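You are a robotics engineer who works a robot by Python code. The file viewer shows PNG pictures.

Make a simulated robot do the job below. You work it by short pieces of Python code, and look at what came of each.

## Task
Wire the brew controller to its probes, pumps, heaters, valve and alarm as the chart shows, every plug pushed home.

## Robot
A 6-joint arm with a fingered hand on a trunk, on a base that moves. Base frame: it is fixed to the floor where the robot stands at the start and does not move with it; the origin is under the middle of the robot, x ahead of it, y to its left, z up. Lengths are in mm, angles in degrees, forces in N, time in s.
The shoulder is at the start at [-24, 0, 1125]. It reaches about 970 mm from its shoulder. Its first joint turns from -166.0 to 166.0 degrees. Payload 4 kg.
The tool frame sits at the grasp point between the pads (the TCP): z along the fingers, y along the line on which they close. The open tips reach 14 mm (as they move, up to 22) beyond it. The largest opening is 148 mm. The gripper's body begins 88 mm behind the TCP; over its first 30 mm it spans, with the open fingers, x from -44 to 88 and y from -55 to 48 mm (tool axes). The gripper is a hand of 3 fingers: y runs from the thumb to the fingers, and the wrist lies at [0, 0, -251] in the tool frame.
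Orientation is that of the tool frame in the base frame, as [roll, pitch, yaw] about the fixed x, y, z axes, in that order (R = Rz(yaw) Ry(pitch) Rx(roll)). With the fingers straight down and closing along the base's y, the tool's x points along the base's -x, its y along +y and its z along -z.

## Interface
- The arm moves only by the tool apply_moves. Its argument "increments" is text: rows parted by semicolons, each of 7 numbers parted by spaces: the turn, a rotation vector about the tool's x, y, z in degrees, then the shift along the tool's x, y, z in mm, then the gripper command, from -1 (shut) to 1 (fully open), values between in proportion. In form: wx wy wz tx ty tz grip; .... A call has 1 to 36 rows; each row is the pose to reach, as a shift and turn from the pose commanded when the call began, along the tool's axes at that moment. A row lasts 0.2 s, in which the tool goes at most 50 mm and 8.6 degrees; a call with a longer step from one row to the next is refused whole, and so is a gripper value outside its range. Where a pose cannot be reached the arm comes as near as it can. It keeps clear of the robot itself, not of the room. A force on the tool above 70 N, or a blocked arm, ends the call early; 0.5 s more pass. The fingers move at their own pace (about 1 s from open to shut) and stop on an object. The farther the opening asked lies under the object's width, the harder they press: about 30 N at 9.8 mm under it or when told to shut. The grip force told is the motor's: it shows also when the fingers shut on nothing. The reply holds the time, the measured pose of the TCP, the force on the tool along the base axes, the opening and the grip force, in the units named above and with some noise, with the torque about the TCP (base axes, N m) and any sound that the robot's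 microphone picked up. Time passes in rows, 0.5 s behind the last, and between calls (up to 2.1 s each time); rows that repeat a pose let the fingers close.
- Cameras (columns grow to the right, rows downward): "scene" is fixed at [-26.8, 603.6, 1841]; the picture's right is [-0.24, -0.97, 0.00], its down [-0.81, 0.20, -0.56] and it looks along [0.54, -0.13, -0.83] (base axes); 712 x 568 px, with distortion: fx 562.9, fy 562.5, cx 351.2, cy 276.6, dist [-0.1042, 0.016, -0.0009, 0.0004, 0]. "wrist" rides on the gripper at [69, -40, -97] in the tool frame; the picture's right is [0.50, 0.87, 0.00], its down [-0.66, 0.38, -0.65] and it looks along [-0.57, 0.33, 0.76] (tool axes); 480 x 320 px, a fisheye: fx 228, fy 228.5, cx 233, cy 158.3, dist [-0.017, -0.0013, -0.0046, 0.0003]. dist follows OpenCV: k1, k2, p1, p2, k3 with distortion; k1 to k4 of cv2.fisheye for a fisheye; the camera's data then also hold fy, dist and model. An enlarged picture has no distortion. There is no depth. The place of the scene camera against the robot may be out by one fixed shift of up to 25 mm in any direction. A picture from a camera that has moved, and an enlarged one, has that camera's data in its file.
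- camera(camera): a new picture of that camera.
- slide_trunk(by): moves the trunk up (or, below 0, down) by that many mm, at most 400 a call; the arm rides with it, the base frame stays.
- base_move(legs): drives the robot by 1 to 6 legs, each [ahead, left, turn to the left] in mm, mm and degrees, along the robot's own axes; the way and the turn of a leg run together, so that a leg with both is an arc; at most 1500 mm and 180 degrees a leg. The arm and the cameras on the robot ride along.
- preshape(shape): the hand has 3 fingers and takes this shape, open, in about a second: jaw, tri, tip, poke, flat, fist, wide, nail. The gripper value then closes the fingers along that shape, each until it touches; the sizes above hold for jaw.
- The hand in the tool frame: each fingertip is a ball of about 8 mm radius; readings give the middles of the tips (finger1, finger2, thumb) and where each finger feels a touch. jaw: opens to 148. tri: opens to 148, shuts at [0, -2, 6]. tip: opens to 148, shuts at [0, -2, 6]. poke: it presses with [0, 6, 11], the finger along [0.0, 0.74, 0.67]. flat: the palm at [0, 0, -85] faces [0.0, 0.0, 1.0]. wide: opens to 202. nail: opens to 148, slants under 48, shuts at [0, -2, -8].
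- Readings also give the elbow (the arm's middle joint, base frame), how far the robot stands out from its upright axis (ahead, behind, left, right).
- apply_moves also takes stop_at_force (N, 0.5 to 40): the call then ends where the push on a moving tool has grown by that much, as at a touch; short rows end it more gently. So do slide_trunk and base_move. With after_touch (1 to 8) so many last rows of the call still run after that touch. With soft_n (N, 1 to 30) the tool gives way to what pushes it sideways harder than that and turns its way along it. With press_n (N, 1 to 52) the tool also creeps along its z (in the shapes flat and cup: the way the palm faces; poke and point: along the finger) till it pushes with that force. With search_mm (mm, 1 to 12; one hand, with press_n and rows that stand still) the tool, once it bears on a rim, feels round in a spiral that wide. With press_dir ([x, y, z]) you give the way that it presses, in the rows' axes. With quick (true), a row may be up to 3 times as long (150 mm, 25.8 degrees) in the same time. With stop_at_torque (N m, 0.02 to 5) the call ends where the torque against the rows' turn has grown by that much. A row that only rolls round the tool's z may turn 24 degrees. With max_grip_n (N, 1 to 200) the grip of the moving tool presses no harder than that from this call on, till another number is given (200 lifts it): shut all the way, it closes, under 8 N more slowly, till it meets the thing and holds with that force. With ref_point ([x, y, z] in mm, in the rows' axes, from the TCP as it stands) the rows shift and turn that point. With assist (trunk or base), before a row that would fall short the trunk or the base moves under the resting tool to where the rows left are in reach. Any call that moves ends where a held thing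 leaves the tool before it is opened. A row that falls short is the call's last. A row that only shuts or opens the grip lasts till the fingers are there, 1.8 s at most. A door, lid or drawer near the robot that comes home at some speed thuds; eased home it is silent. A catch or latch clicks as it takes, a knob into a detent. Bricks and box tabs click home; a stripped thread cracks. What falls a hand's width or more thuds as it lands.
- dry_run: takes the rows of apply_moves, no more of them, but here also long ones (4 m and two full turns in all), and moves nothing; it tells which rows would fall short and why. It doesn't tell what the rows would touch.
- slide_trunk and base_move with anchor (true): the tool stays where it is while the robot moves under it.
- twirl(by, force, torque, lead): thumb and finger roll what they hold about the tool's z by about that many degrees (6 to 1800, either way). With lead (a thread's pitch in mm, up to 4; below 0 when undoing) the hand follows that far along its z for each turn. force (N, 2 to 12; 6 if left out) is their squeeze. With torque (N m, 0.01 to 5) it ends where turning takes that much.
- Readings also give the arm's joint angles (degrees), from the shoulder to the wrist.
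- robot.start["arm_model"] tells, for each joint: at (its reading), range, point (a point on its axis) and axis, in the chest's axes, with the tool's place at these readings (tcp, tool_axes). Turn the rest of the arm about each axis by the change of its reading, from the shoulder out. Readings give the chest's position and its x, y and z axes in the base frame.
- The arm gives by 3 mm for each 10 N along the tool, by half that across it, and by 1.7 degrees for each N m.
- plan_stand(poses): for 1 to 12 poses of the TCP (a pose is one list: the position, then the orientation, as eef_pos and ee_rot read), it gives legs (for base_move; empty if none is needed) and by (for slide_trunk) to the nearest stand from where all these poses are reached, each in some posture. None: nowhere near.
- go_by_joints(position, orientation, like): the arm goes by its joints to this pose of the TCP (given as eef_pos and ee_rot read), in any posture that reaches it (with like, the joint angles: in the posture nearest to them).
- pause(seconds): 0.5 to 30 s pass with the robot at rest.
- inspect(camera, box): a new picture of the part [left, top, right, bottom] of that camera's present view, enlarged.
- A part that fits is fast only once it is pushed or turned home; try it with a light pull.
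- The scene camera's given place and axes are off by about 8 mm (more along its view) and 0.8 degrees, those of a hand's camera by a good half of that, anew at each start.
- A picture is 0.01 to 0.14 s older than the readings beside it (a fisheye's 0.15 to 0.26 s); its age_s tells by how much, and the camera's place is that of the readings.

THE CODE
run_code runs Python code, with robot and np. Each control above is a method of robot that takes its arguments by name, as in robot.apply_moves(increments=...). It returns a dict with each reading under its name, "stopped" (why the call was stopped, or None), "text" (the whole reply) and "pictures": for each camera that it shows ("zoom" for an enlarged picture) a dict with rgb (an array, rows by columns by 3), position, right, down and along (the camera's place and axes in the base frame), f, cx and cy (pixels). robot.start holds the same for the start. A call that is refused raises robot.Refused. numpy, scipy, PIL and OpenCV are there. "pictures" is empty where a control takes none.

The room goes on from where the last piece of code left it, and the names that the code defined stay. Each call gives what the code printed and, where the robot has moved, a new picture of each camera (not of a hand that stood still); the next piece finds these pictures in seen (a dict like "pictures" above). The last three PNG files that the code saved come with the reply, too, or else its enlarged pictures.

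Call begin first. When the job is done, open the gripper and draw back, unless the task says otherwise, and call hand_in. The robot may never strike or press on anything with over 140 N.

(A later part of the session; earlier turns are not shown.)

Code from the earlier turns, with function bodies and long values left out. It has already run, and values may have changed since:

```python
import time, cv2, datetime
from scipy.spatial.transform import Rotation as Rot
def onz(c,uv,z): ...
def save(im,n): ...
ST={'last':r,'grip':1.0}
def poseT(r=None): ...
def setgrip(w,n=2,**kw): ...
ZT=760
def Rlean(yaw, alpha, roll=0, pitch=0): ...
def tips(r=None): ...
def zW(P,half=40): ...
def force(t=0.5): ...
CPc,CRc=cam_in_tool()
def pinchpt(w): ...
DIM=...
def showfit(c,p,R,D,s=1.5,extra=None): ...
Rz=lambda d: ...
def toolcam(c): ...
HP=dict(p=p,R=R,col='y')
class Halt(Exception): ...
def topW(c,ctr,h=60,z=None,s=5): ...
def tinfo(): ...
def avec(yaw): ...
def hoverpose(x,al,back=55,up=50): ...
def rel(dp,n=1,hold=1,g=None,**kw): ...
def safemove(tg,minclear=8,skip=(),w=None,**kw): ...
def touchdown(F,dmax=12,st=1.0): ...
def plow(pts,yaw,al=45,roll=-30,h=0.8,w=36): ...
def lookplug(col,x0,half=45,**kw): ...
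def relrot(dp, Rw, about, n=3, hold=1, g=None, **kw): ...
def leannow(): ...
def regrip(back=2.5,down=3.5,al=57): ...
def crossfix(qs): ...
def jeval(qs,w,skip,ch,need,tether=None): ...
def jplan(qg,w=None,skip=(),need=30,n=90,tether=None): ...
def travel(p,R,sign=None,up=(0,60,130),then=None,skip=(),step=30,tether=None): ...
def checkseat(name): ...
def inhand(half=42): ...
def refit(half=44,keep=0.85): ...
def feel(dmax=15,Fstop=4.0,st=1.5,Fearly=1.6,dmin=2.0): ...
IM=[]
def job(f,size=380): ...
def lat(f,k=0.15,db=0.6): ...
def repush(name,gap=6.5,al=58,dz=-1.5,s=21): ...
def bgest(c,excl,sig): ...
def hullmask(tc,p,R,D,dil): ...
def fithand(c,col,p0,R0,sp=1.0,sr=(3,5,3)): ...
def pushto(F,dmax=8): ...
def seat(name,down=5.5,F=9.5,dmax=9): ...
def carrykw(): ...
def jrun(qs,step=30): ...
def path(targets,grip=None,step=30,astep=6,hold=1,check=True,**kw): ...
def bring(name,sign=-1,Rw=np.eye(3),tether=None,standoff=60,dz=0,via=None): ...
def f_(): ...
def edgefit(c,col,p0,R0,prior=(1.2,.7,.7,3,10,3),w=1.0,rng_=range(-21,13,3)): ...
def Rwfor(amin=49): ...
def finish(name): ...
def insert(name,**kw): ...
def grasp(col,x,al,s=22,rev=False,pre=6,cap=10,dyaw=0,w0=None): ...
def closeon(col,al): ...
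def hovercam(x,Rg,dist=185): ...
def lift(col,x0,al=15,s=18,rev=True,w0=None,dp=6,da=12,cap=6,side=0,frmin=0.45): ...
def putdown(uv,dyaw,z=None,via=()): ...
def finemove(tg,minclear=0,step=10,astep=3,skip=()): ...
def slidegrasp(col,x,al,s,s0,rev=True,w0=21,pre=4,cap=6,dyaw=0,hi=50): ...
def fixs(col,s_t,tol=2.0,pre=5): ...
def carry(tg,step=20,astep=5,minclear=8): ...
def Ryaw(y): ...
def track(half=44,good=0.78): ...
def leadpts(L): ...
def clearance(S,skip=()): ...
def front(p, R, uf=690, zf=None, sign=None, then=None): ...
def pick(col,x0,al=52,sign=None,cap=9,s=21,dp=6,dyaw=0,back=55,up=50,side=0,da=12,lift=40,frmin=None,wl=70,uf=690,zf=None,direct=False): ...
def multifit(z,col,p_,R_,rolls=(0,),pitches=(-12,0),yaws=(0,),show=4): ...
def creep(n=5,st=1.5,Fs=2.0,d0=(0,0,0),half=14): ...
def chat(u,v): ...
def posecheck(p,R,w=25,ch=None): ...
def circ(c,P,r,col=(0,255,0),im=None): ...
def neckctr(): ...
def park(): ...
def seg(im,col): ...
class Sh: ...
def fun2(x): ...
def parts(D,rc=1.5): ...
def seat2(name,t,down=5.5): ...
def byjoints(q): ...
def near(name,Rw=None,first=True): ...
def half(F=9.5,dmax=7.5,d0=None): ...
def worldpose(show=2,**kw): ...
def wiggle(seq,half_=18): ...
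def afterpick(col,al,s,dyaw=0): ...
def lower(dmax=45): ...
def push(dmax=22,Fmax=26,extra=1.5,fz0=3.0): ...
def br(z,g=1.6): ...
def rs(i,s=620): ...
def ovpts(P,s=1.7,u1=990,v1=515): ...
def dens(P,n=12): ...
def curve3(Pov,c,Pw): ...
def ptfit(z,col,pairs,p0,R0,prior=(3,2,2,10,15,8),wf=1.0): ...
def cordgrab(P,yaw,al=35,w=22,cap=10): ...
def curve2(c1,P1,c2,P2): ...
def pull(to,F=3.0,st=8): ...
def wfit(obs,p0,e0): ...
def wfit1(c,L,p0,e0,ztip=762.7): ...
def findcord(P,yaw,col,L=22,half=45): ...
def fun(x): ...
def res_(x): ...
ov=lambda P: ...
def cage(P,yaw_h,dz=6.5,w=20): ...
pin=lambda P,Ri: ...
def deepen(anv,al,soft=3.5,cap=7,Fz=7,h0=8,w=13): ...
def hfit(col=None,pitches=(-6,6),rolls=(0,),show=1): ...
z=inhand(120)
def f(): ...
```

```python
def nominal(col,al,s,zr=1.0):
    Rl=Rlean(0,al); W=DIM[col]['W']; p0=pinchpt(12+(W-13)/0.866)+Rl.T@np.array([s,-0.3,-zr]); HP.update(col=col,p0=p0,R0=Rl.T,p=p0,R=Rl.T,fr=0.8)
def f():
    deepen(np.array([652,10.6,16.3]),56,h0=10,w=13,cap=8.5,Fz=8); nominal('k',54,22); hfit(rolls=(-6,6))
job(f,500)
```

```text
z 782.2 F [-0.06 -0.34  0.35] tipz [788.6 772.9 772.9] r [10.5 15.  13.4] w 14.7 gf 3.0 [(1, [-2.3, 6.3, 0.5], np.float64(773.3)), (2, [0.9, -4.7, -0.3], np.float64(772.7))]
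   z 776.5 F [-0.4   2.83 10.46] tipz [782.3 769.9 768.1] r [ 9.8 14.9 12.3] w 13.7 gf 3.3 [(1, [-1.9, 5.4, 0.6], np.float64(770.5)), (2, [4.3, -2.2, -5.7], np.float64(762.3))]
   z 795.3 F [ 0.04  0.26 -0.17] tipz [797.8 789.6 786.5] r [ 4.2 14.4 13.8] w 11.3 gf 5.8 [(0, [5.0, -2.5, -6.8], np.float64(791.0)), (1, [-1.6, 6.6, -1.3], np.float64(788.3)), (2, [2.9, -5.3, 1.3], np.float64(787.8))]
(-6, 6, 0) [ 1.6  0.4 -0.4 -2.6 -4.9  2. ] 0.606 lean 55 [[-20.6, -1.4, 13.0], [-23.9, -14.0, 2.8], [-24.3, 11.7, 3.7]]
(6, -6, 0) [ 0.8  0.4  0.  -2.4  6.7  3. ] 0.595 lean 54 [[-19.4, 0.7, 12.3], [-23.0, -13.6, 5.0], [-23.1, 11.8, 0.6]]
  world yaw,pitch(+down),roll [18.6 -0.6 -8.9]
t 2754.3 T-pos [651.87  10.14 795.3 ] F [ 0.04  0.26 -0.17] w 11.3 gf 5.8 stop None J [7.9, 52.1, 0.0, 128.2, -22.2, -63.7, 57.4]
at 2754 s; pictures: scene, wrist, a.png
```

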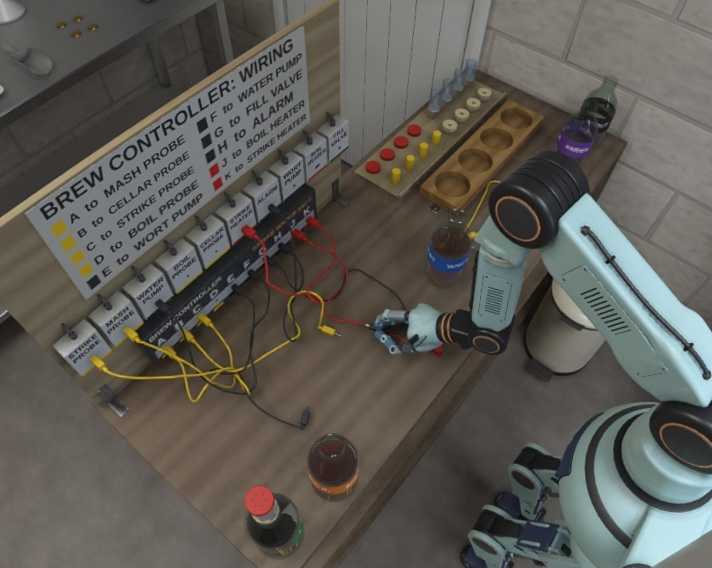

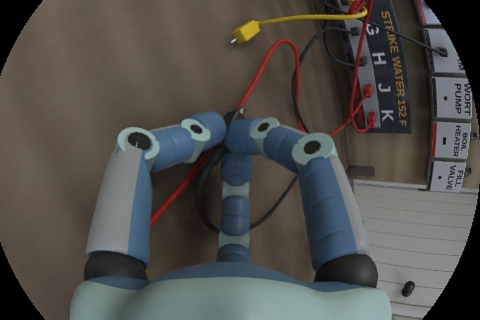

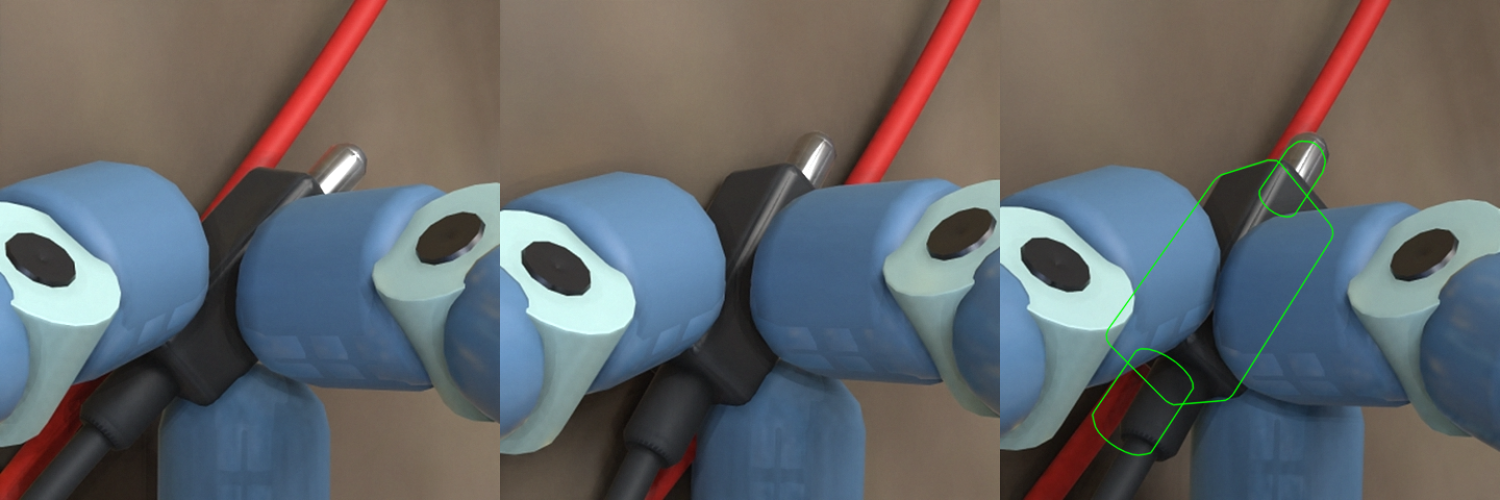

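```python
z=inhand(44); save(cv2.resize(br(z,2.2),(960,960),interpolation=cv2.INTER_CUBIC),'b'); k=480/500; w,h=6,5.5
pairs=[((8.5,0,0),(310,146)),((-.5,w,h),(277,168)),((-.5,w,-h),(225,176)),((-27.5,-w,h),(231,395)),((-37.6,0,0),(148,443))]
p_,R_=ptfit(z,'k',[(P,np.array(uv)*k) for P,uv in pairs],HP['p'],HP['R'],prior=(5,4,5,20,20,10))
p2,R2,x_,s0,s1=edgefit(z,'k',p_,R_,rng_=range(-3,4,3)); t=np.array(ST['last']['fingertips']); print(x_.round(1),s0,s1,((t-p2)@R2).round(1),np.degrees(np.arcsin(R2[2,0])))
print(Rot.from_matrix(poseT()[1]@R2).as_euler('ZYX',degrees=True))
save(np.hstack([showfit(toolcam(z),p_,R_,DIM['k'],s=1.3),showfit(toolcam(z),p2,R2,DIM['k'],s=1.3)]),'a')
```

```text
ptfit [ 1.2 -1.5 -0.5 -1.8  0.1  2.8] [ 0.2  0.9 -0.  -2.6 -0.8  0.3  2.6  1.  -2.7 -0.3  0.2 -0.4 -0.1 -0.1  0.   0.3  1.1] lean 56 [[-21.9, -0.2, 13.5], [-25.7, -12.3, 2.9], [-24.9, 13.4, 4.6]]
[ 0.3 -0.2  0.3 -1.3  0.9  2.2] 0.6185895655203295 0.7766807832034286 [[-22.3  -0.2  13.2]
 [-26.5 -11.9   2.3]
 [-24.7  13.7   4.5]] 56.58535083278566
[ 23.3    1.28 -11.99]
at 2754 s; pictures: b.png, a.png
```

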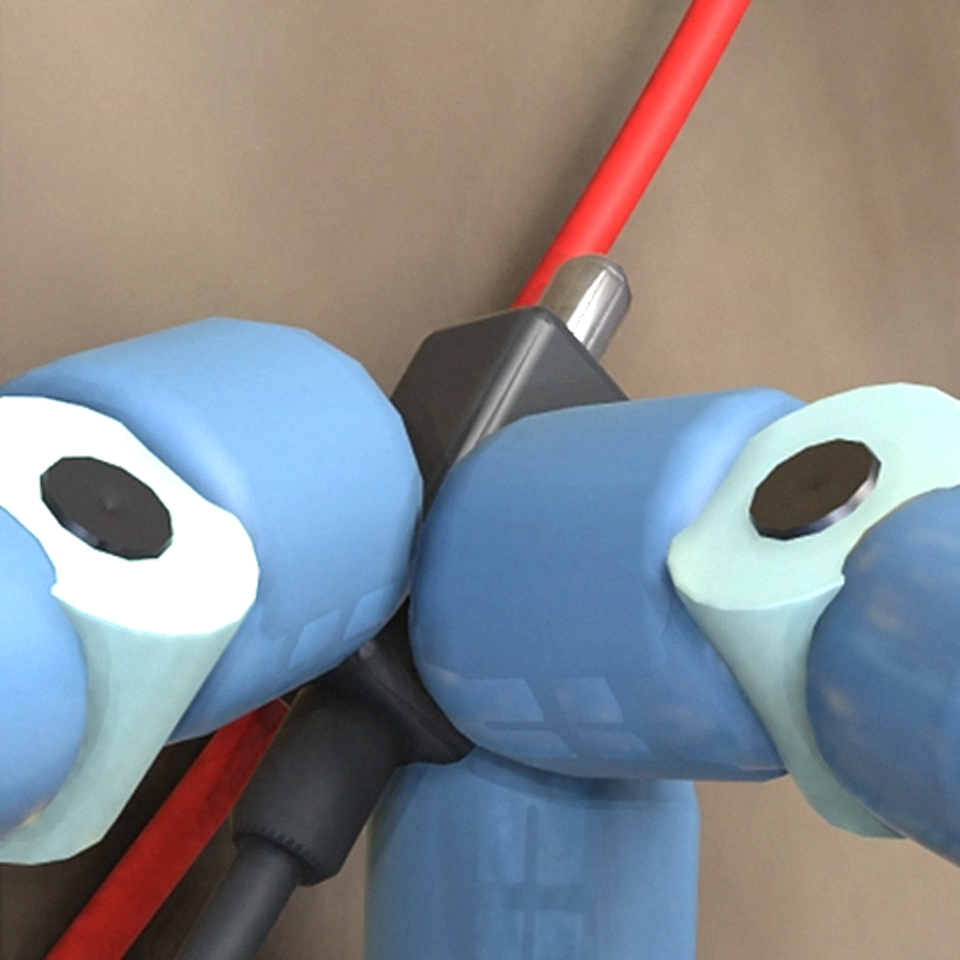

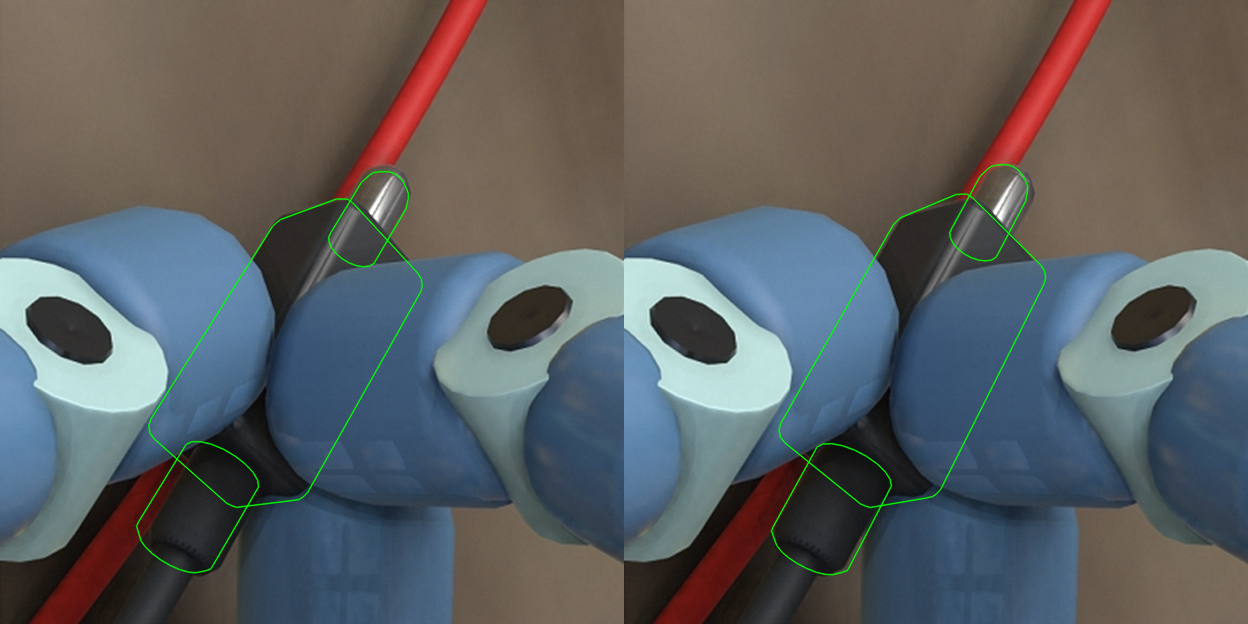

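```python
def f():
    p,R=poseT(); safemove([(p+[12,-32,0],Rz(-10)@R)],step=12); lower()
    setgrip(70); p,R=poseT(); safemove([(p+[-35,-5,25],R)],step=20); force()
    x,fr,im=lookplug('k',np.array([688,-19,10.]),dp=12,da=24); ST['x']=x; IM.append(im); IM.append(br(zW([680,0,762],70),1.3))
job(f,600)
```

```text
wrist fit [684.84 -10.44  19.98] 44.79 0.13 119
t 2770.0 T-pos [630.44 -26.19 832.6 ] F [ 0.25 -0.62  0.08] w 69.7 gf 0.0 stop None J [9.0, 45.8, 0.0, 136.0, -14.1, -65.4, 58.6]
at 2770 s; pictures: scene, wrist, a.png
```

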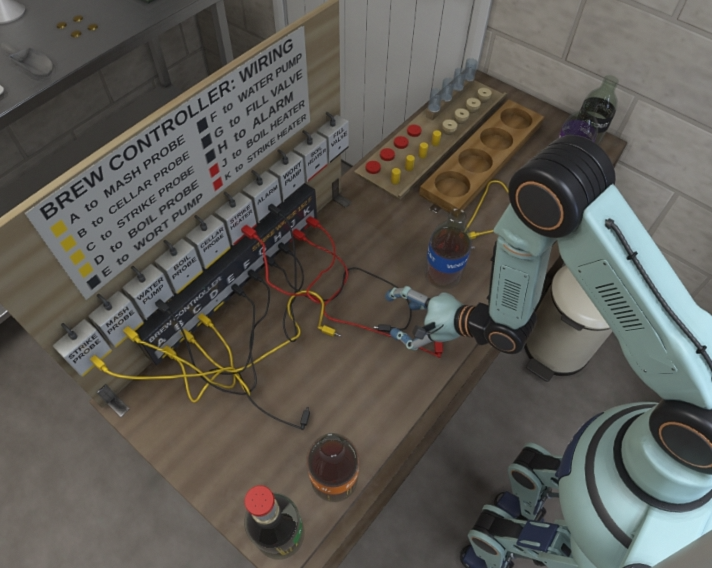

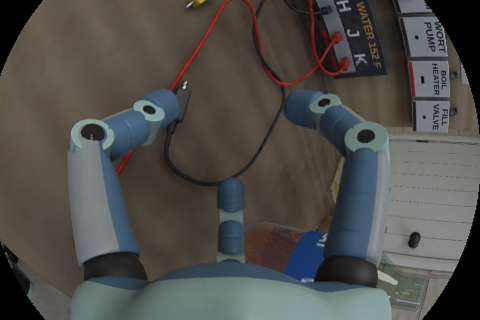

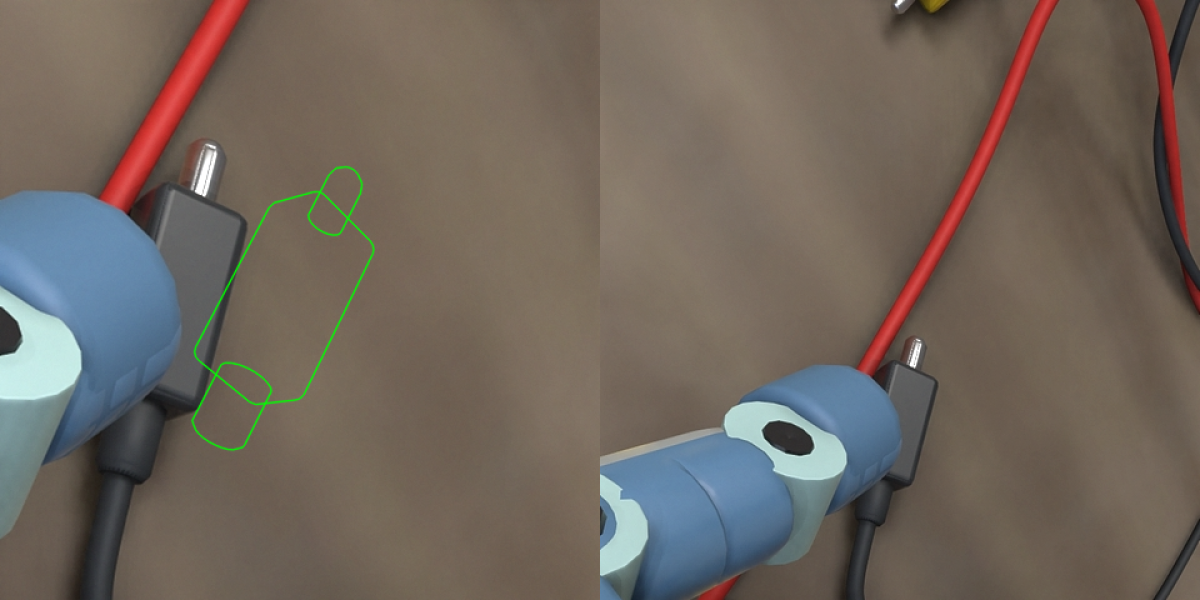

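```python
def f():
    p,R=poseT(); safemove([(p+[-25,-25,10],R)],step=20); force()
    x,fr,im=lookplug('k',np.array([672,6,33.]),dp=8,da=12); ST['x']=x; IM.append(im); z=zW([645,-5,762],75); IM.append(np.clip(topW(z,[645,-10],70,z=763,s=5)*1.3,0,255).astype(np.uint8))
job(f,700)
```

```text
wrist fit [667.88   4.47  34.33] 1.31 0.61 114
t 2771.9 T-pos [604.18 -53.34 841.3 ] F [ 0.11 -0.1   0.28] w 69.7 gf 0.1 stop None J [14.6, 44.3, 0.0, 140.1, -19.2, -67.7, 57.6]
at 2772 s; pictures: scene, wrist, a.png
```

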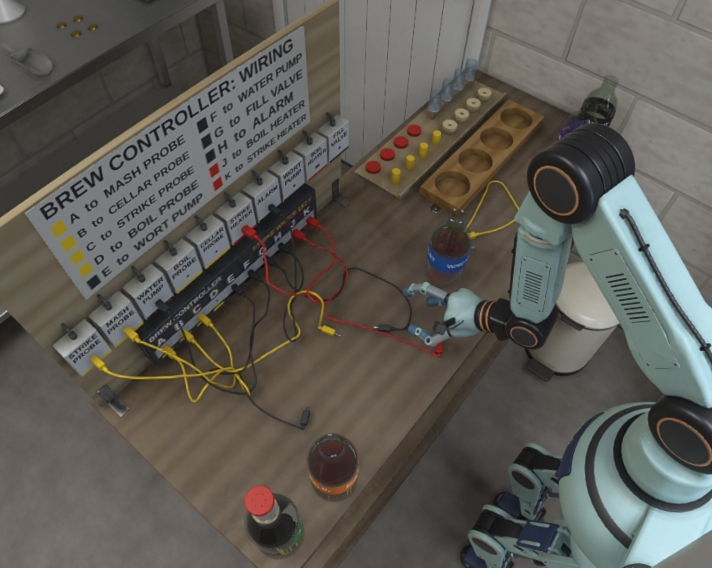

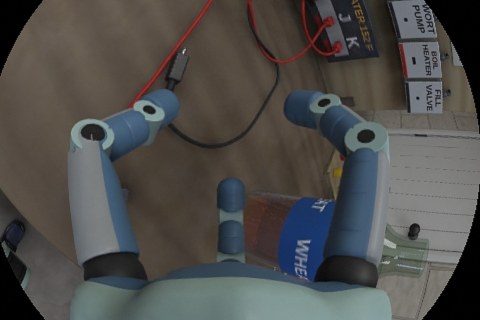

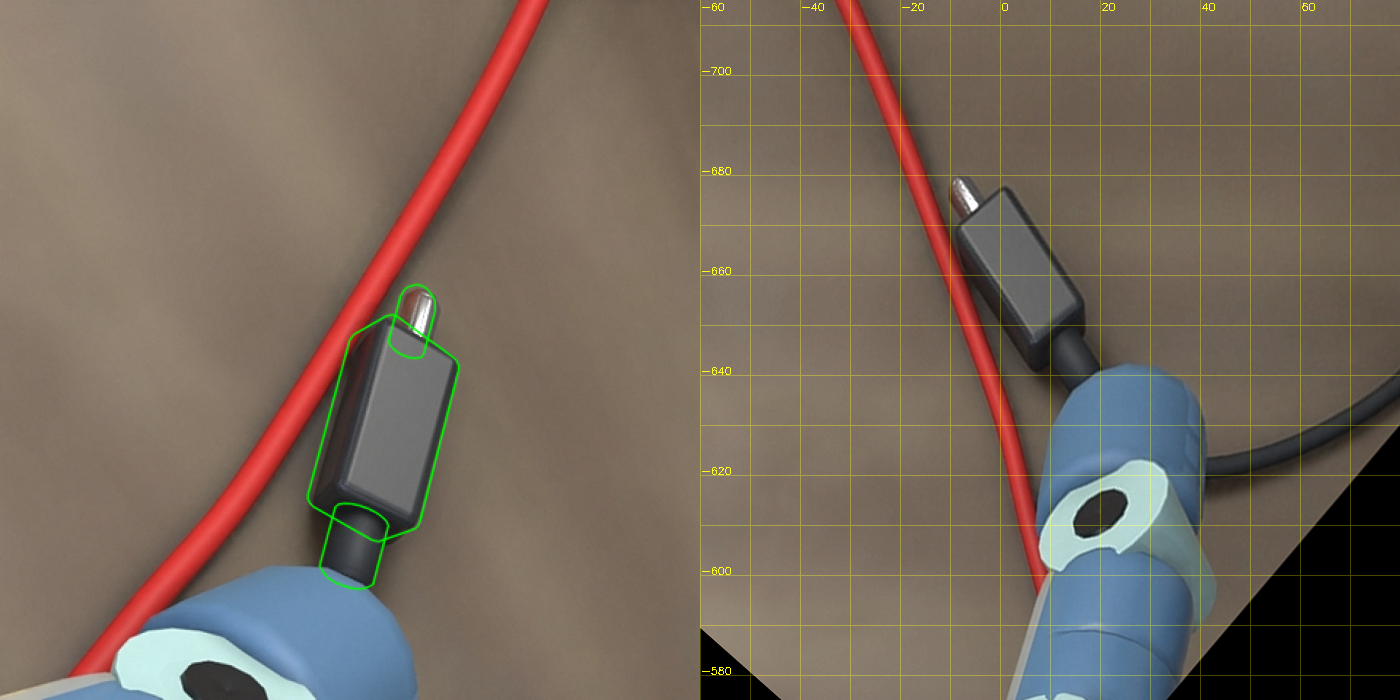

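```python
def f():
    p,R=poseT(); safemove([(np.array([620,-30,830.]),Rlean(10,42,-30))],step=20,astep=7)
    plow([(613,-18),(622,12),(648,32)],10,al=42)
    setgrip(70); x=ST['x']; ph,pg,Rg=hoverpose(x+[0,0,-10],50,55,60); safemove([(ph,Rg)],step=20,astep=7); force()
    x,fr,im=lookplug('k',x,dp=9,da=15); ST['x']=x; IM.append(im); z=zW([655,5,762],85); IM.append(np.clip(topW(z,[660,10],80,z=763,s=4)*1.3,0,255).astype(np.uint8))
job(f,700)
```

```text
[-0.19  0.87  2.49] [800.58 788.92 768.13]
[-0.97 -1.77  3.9 ] [621.55  13.28 768.15]
[-2.22  0.05  4.8 ] [645.96  32.54 768.95]
wrist fit [662.71  18.51  43.31] 40.89 0.12 120
t 2795.2 T-pos [599.6  -26.63 839.8 ] F [-0.5   0.   -0.05] w 69.6 gf 0.1 stop None J [19.0, 40.7, 0.0, 135.5, -42.7, -54.1, 59.2]
at 2795 s; pictures: scene, wrist, a.png
```

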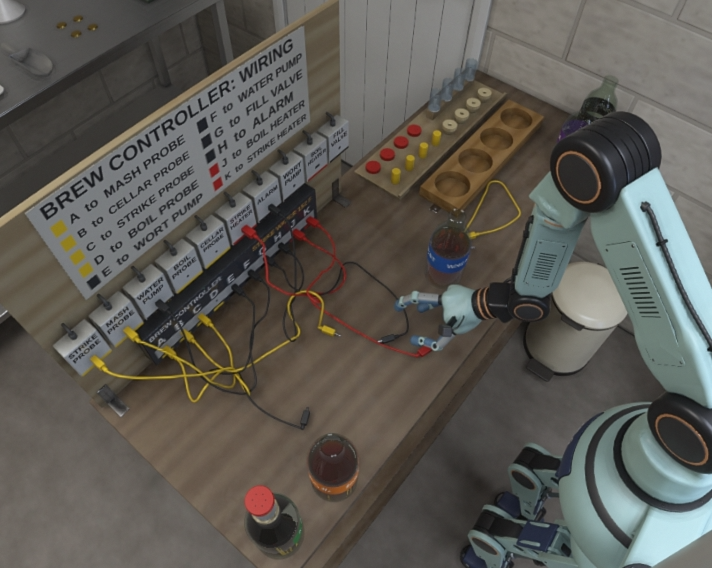

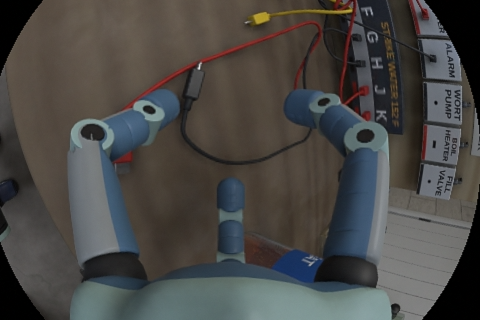

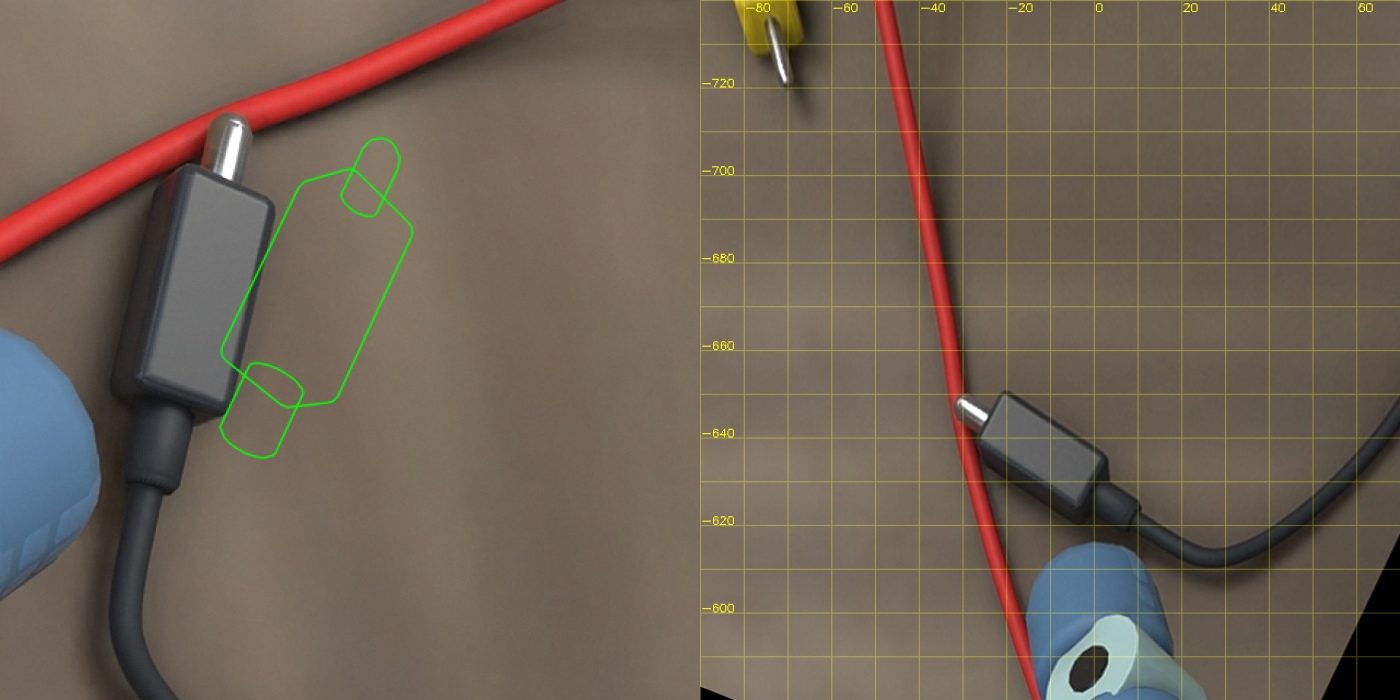

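```python
def f():
    x,fr,im=lookplug('k',np.array([642,24,57.]),dp=4,da=8); IM.append(im)
    Rg=Rlean(x[2],52); print(posecheck(np.r_[x[:2]-avec(x[2])[:2]*22,ZT+9.3]-Rg@pinchpt(24),Rg))
    if fr<0.5: raise Halt('fit')
    p,R=poseT(); safemove([(np.r_[x[:2]-avec(x[2])[:2]*35,835],Rg)],step=20,astep=7); x,fr,im=lookplug('k',x,dp=3,da=6); IM.append(im)
    a=avec(x[2]); grasp('k',x+np.r_[-0.8*np.array([-a[1],a[0]]),0],52,s=21,cap=6,w0=23.5)
    rel([0,0,12],n=3,hold=1,max_grip_n=10); tinfo()
    carry([pin([635,0,800],Rlean(x[2],52)),pin([645,-12,805],Rlean(12,54))],step=16,astep=7)
    IM.append(br(inhand(44),1.5)); tinfo()
    ST['anv']=findcord([685,38],11,'r',L=18)
job(f,450)
```

```text
wrist fit [640.39  23.73  57.61] 1.19 0.61 121
[([21, 54, 0, 111, -84, -53, 70], {'wheat': 29}), ([21, 54, 0, 111, 96, 53, -110], {'wheat': 29})]
wrist fit [644.68  22.76  52.36] 4.25 0.33 117
   z 779.3 F [0.   2.45 9.72] tipz [791.5 768.8 768.8] r [20.  19.1 19. ] w 24.2 gf 0.0 [(1, [3.1, -1.9, -9.2], np.float64(759.7)), (2, [3.8, 2.5, -8.8], np.float64(759.9))]
   z 776.7 F [-2.02  0.78  5.08] tipz [780.6 769.1 768.9] r [ 6.5 14.3 13.9] w 18.3 gf 5.7 [(1, [-5.0, 3.3, 1.3], np.float64(770.4)), (2, [4.9, -0.7, -5.9], np.float64(762.9))]
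   z 785.8 F [-0.12  0.34  0.3 ] tipz [790.8 777.5 777.5] r [ 8.8 13.7 15.2] w 16.8 gf 4.3 [(1, [-4.4, 2.7, -0.6], np.float64(776.9)), (2, [5.7, -3.8, -0.7], np.float64(776.8))]
q [  9.  47.   0. 131. -20. -60.  59.] err 0.2 jump 10 marg 16 clear {'table': 20}
cable force [-0.23 -0.25  0.13] 14.3
   z 816.0 F [-0.23 -0.25  0.13] tipz [820.8 807.5 806.9] r [ 8.3 14.5 14.1] w 14.3 gf 4.0 [(1, [-0.9, 5.4, -0.2], np.float64(807.3)), (2, [1.8, -4.9, 0.7], np.float64(807.6))]
cord [686.  33. 762.] 9.6 n 37 width 4.4 res 0.05
t 2820.6 T-pos [644.25 -10.81 816.  ] F [ 0.03 -0.25 -0.05] w 14.3 gf 4.3 stop None J [9.1, 47.2, 0.0, 131.4, -19.9, -60.2, 58.6]
at 2821 s; pictures: scene, wrist, a.png
```

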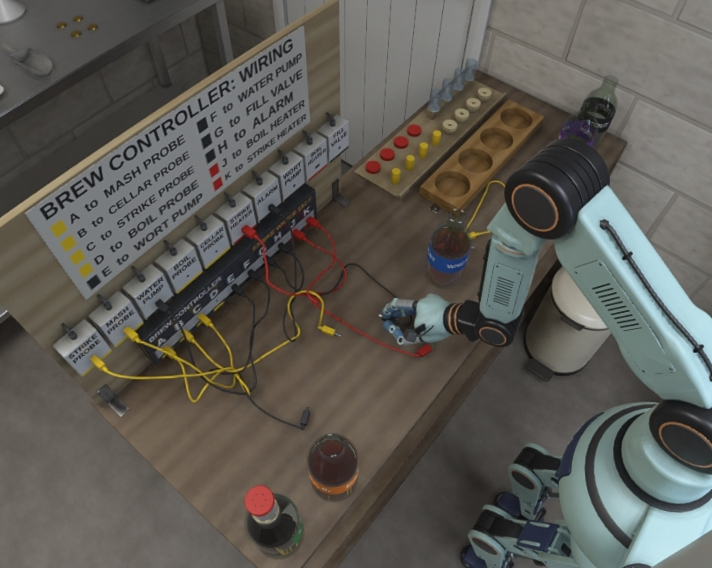

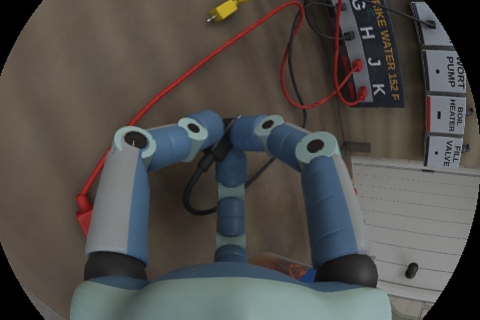

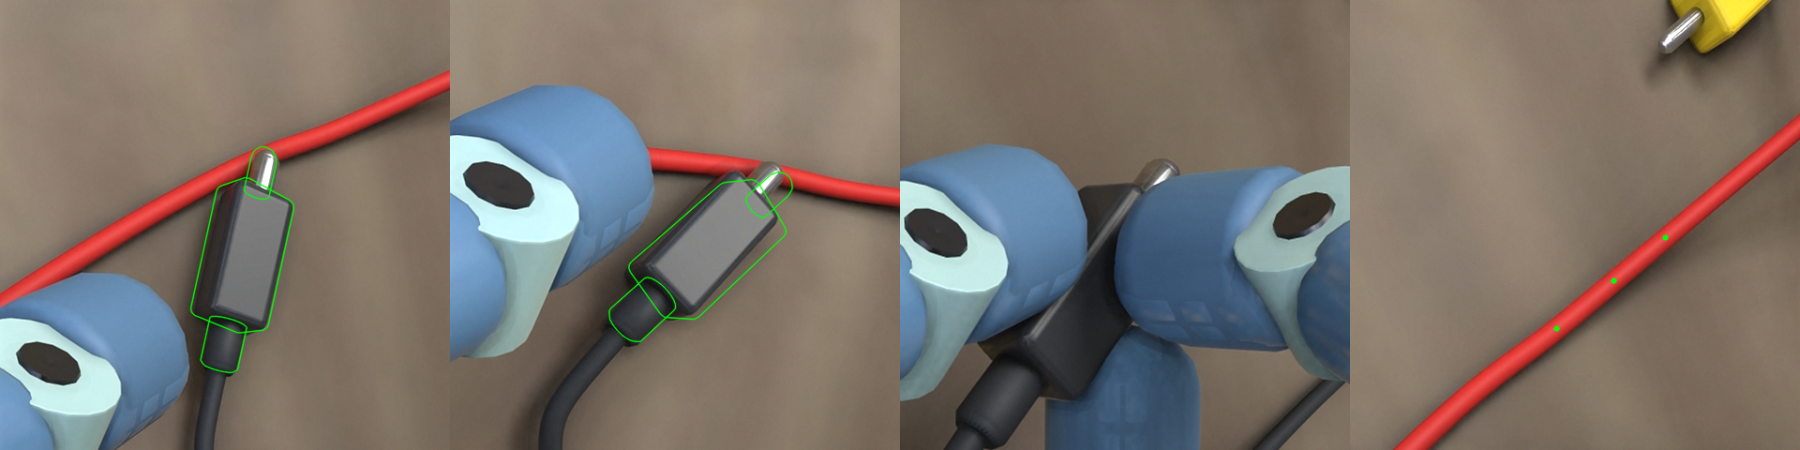

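```python
def f():
    A=ST['anv'].copy(); a=avec(A[2]); Rg=Rlean(A[2],56); P=np.r_[A[:2]-a[:2]*14,ZT+9.3]
    safemove([(P-a*45+[0,0,22]-Rg@pinchpt(13),Rg)],step=14)
    A2=findcord((P+a*14)[:2],A[2],'r',L=16); A2[:2]-=avec(A2[2])[:2]*12; print(A2)
    deepen(A2,56,h0=9,w=13,cap=8.5,Fz=8); nominal('k',54,18)
    DIM['k'].update(W=10.8,H=12.8); hfit(rolls=(-6,6))
job(f,450)
```

```text
cord [686.3  30.9 762. ] 7.2 n 33 width 4.8 res 0.05
[674.43  29.36   7.25]
   z 781.6 F [-0.12 -0.5  -0.16] tipz [787.5 771.8 772.5] r [ 9.8 15.6 14.1] w 15.1 gf 3.1 [(1, [-1.9, 6.8, 0.1], np.float64(771.9)), (2, [0.4, -5.7, 0.7], np.float64(773.2))]
   z 776.6 F [ 0.39  3.92 10.5 ] tipz [782.7 769.6 767.8] r [ 9.4 15.1 12.5] w 12.9 gf 3.3 [(1, [-1.9, 5.8, -0.5], np.float64(769.1)), (2, [1.7, -3.7, -1.4], np.float64(766.4))]
   z 796.2 F [ 0.15 -0.24 -0.18] tipz [799.1 789.3 787.4] r [ 5.1 13.1 13. ] w 9.7 gf 5.4 [(0, [3.2, -2.1, -8.1], np.float64(791.0)), (1, [-1.4, 4.5, 0.2], np.float64(789.5)), (2, [1.2, -6.5, 1.3], np.float64(788.8))]
(-6, 6, 0) [ 0.8 -1.   1.   5.1 -1.7  4. ] 0.582 lean 58 [[-15.4, 0.8, 12.4], [-17.9, -11.7, 2.3], [-17.4, 12.2, 0.8]]
(6, 6, 0) [ 1.1 -0.4  1.4 -3.1 -0.3  3.4] 0.58 lean 59 [[-15.9, 1.5, 12.2], [-18.0, -11.6, 2.9], [-17.8, 12.1, -0.1]]
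  world yaw,pitch(+down),roll [11.4  2.8 -1. ]
t 2834.1 T-pos [673.02  29.24 796.2 ] F [ 0.15 -0.24 -0.18] w 9.7 gf 5.4 stop None J [-0.1, 51.8, 0.0, 126.2, -6.2, -61.3, 58.9]
at 2834 s; pictures: scene, wrist, a.png
```

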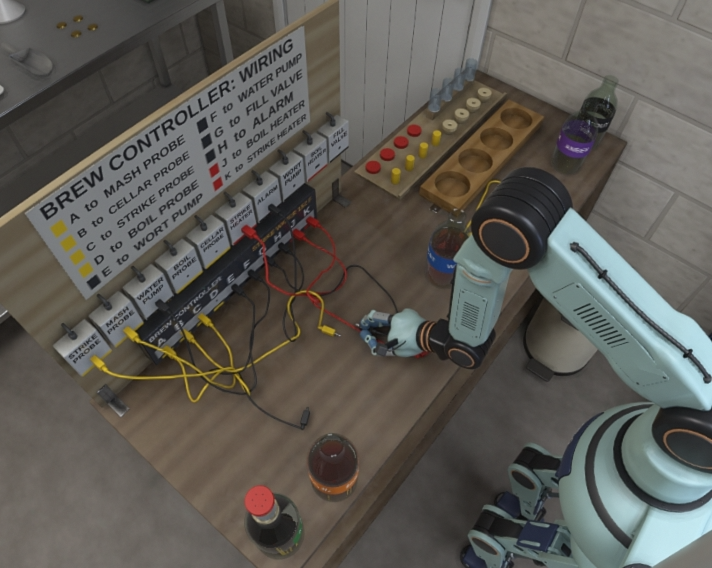

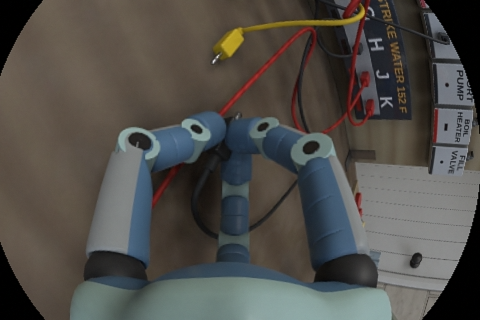

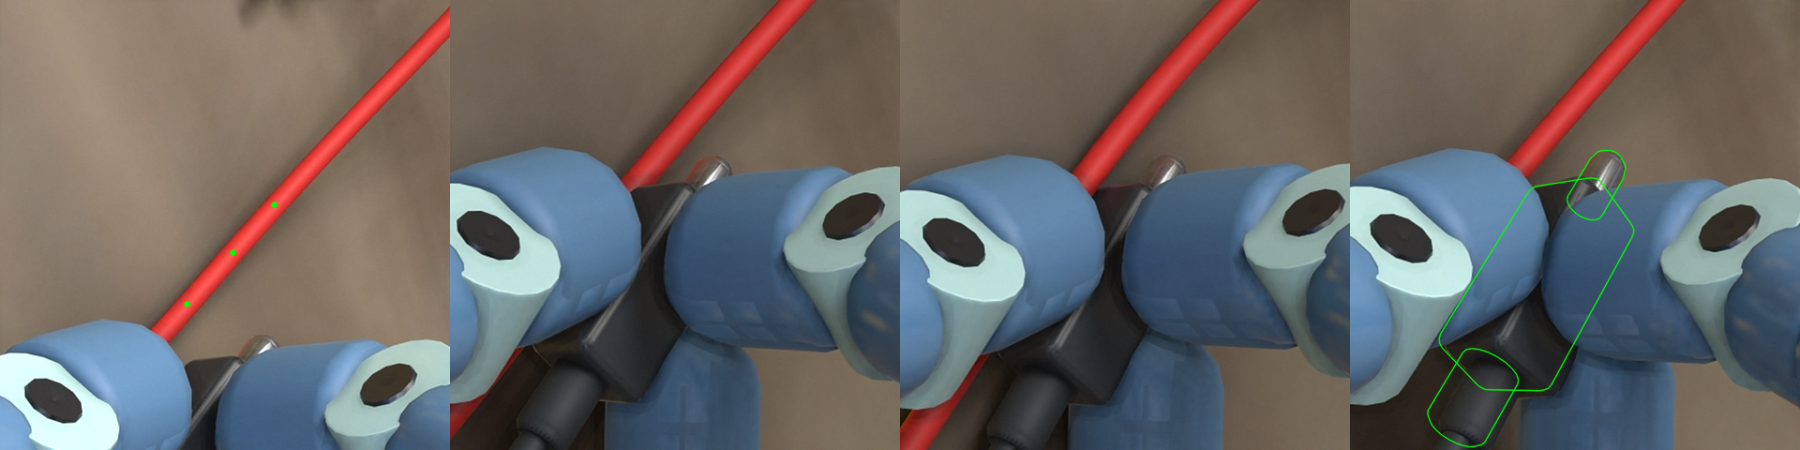

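```python
def anvil(P,yaw,col,al=55,L=16,h=50):
    # camera straight over the cord's line, so that its height does not matter
    a=avec(yaw); n=np.array([-a[1],a[0],0]); Rg=Rlean(yaw,al); cam=Rg@CPc; pt=np.r_[P[:2],ZT+h]-a*12-n*(cam@n)*0.85
    safemove([(pt,Rg)],step=18,astep=7); return findcord(P,yaw,col,L=L)
def f():
    A=anvil([690,36],9,'r'); A[:2]-=avec(A[2])[:2]*10; ST['A']=A
    deepen(A,56,h0=12,w=13,cap=8.5,Fz=8); hfit(rolls=(-6,6))
job(f,450)
```

```text
cord [690.5  32.8 762. ] 10.7 n 33 width 4.2 res 0.05
   z 784.6 F [-0.25  0.17  0.04] tipz [789.4 776.9 776.1] r [ 8.4 14.8 13.3] w 10.7 gf 2.9 [(1, [-2.4, 6.6, -0.4], np.float64(776.5)), (2, [1.1, -5.4, 0.1], np.float64(776.2))]
   z 776.3 F [-0.59  4.17 11.06] tipz [780.  769.6 768.2] r [ 7.2 14.8 13.1] w 11.2 gf 3.3 [(1, [-2.0, 6.6, -1.1], np.float64(768.6)), (2, [4.2, -3.6, -5.5], np.float64(762.7))]
   z 793.6 F [-0.   -0.51  0.23] tipz [796.  787.2 785.5] r [ 4.9 14.4 12.1] w 8.3 gf 6.3 [(0, [3.4, -1.7, -8.0], np.float64(788.0)), (1, [-0.5, 5.2, -0.3], np.float64(786.9)), (2, [2.4, -4.4, 1.4], np.float64(786.9))]
(6, 6, 0) [0.8 0.  0.1 0.7 3.5 0.6] 0.563 lean 67 [[-17.6, 2.0, 12.4], [-19.4, -12.9, 4.7], [-19.4, 10.9, 0.2]]
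(6, -6, 0) [ 0.  -0.2  0.5  1.1  6.4 -0.1] 0.543 lean 59 [[-15.0, 2.2, 11.3], [-18.3, -12.7, 4.0], [-18.6, 11.0, -0.6]]
  world yaw,pitch(+down),roll [15.5 12.1  6.4]
t 2847.8 T-pos [679.56  29.93 793.6 ] F [-0.   -0.51  0.23] w 8.3 gf 6.3 stop None J [1.6, 52.0, 0.0, 124.7, -11.4, -60.1, 59.6]
at 2848 s; pictures: scene, wrist, a.png
```

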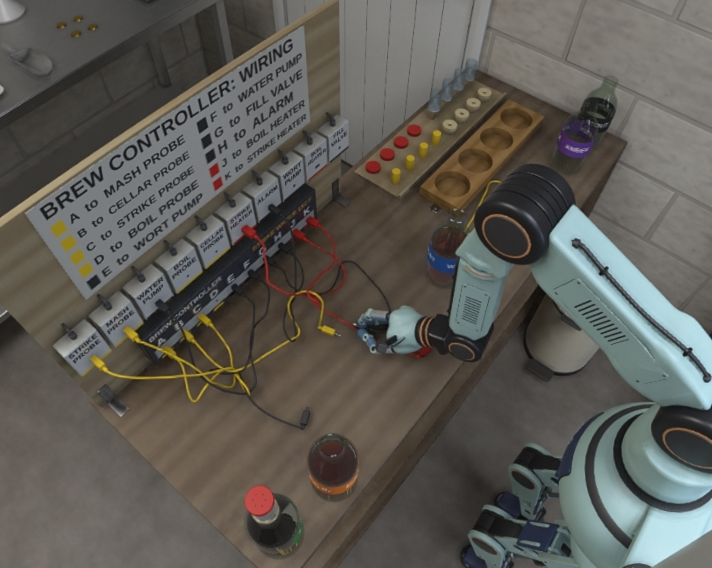

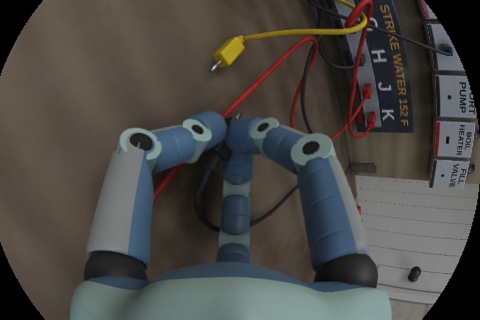

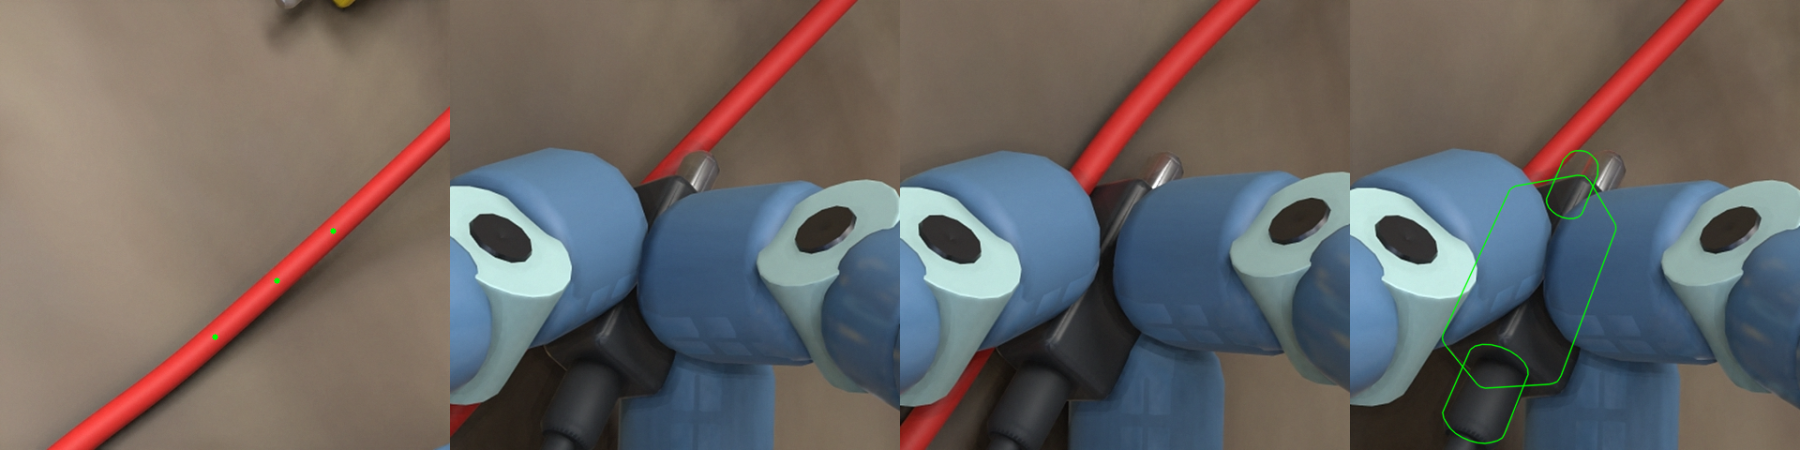

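```python
def f():
    p,R=poseT(); safemove([(p+[5,-35,0],R)],step=12)
    t=tips(); d=t[1:,2].min()-(ZT+9.3+5); rel([0,0,-d],n=3,hold=2); touchdown(5,dmax=14,st=1.3); tinfo(); IM.append(br(inhand(44),1.6))
    for w_,cap in ((9,30),(5,30),(1.5,30)):
        setgrip(w_,4,max_grip_n=cap); print(w_,end=''); tinfo()
    IM.append(br(inhand(44),1.6))
job(f,500)
```

```text
z 776.4 F [0.2  0.78 5.62] tipz [779.3 770.  769.8] r [ 5.3 14.4 10.3] w 8.5 gf 8.8 [(0, [5.8, -2.2, -7.5], np.float64(771.8)), (1, [-0.2, 6.2, -1.0], np.float64(769.0)), (2, [3.4, -2.4, -3.2], np.float64(766.6))]
9   z 776.6 F [ 0.   -0.11  1.61] tipz [780.  770.7 768.1] r [ 5.7 15.9 12.1] w 9.7 gf 0.1 [(1, [-2.2, 5.9, -0.9], np.float64(769.9)), (2, [4.2, -2.1, -4.0], np.float64(764.2))]
5   z 776.8 F [ 0.12 -0.08  1.56] tipz [779.3 771.  770.1] r [ 4.6 14.  10.3] w 9.1 gf 12.0 [(0, [4.8, -2.9, -5.9], np.float64(773.3)), (1, [-0.6, 4.3, 0.1], np.float64(771.1)), (2, [0.5, -4.8, -0.0], np.float64(770.1))]
1.5   z 777.5 F [1.24 0.11 3.99] tipz [778.1 772.9 770.4] r [ 1.7 13.1  9.4] w 9.5 gf 29.8 [(0, [6.7, -1.9, -5.7], np.float64(772.4)), (1, [-1.1, 4.4, -0.7], np.float64(772.2)), (2, [0.6, -3.6, 0.3], np.float64(770.7))]
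t 2861.7 T-pos [684.95  -3.17 777.5 ] F [1.24 0.11 3.99] w 9.5 gf 29.8 stop None J [6.7, 55.0, 0.0, 121.8, -16.7, -60.8, 60.0]
at 2862 s; pictures: scene, wrist, a.png
```

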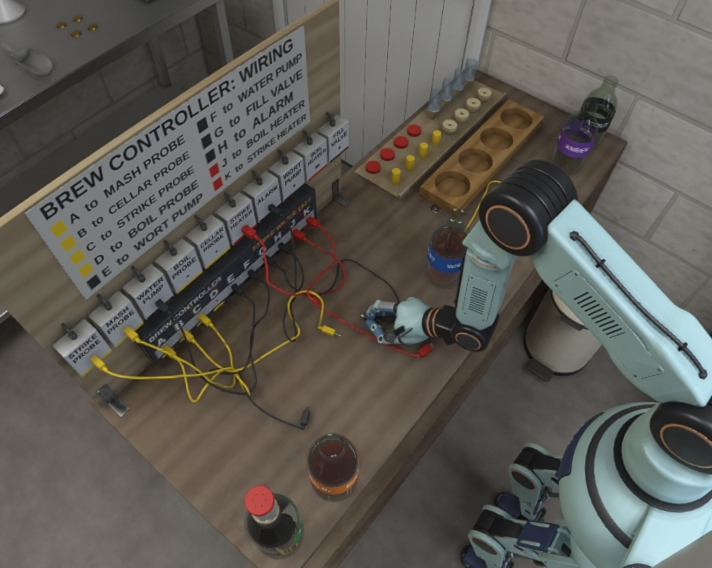

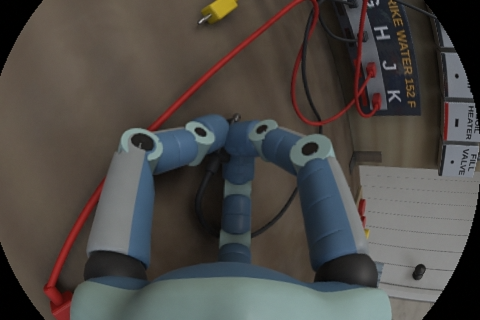

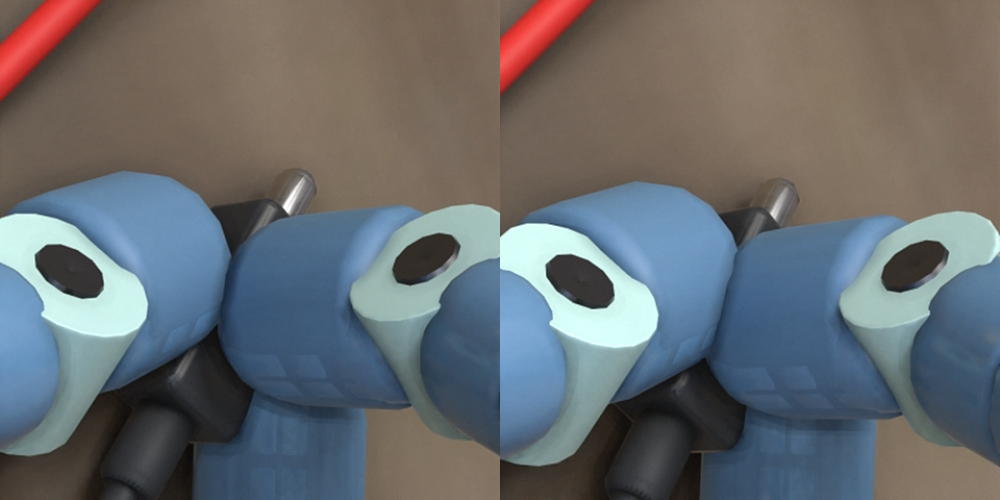

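```python
def f():
    setgrip(21,3,max_grip_n=6); rel([-2.5,-0.5,2],hold=1); touchdown(6,dmax=10,st=1.0); tinfo(); IM.append(br(inhand(44),1.6))
    closeon('k',54); rel([0,0,14],n=3,hold=1,max_grip_n=9); tinfo(); IM.append(br(inhand(44),1.6))
    A=anvil([632,26],13,'r'); A[:2]-=avec(A[2])[:2]*8; ST['A']=A
job(f,500)
```

```text
z 778.4 F [ 0.17 -0.18 10.2 ] tipz [790.4 768.2 768.9] r [17.3 18.1 16. ] w 21.2 gf 0.1 [(1, [-0.6, -2.3, -8.5], np.float64(759.7)), (2, [4.0, -1.3, -8.7], np.float64(760.2))]
   z 776.6 F [-1.31  2.16  8.52] tipz [782.  769.1 769.8] r [ 7.8 14.8 12.8] w 17.9 gf 6.6 [(1, [-2.3, 4.2, -1.3], np.float64(767.8)), (2, [3.9, -4.1, -5.5], np.float64(764.4))]
   z 787.6 F [ 0.55 -0.92  0.3 ] tipz [793.  779.5 778.2] r [ 8.1 14.4 15.2] w 14.7 gf 4.0 [(1, [-2.3, 5.7, -1.1], np.float64(778.4)), (2, [2.6, -6.3, 1.7], np.float64(780.0))]
cord [632.6  23.2 762. ] 10.9 n 33 width 4.2 res 0.09
t 2872.5 T-pos [633.05 -34.33 810.9 ] F [-0.3   0.15 -0.65] w 14.6 gf 3.3 stop None J [13.8, 48.6, 0.0, 132.0, -25.2, -62.7, 57.8]
at 2873 s; pictures: scene, wrist, a.png
```

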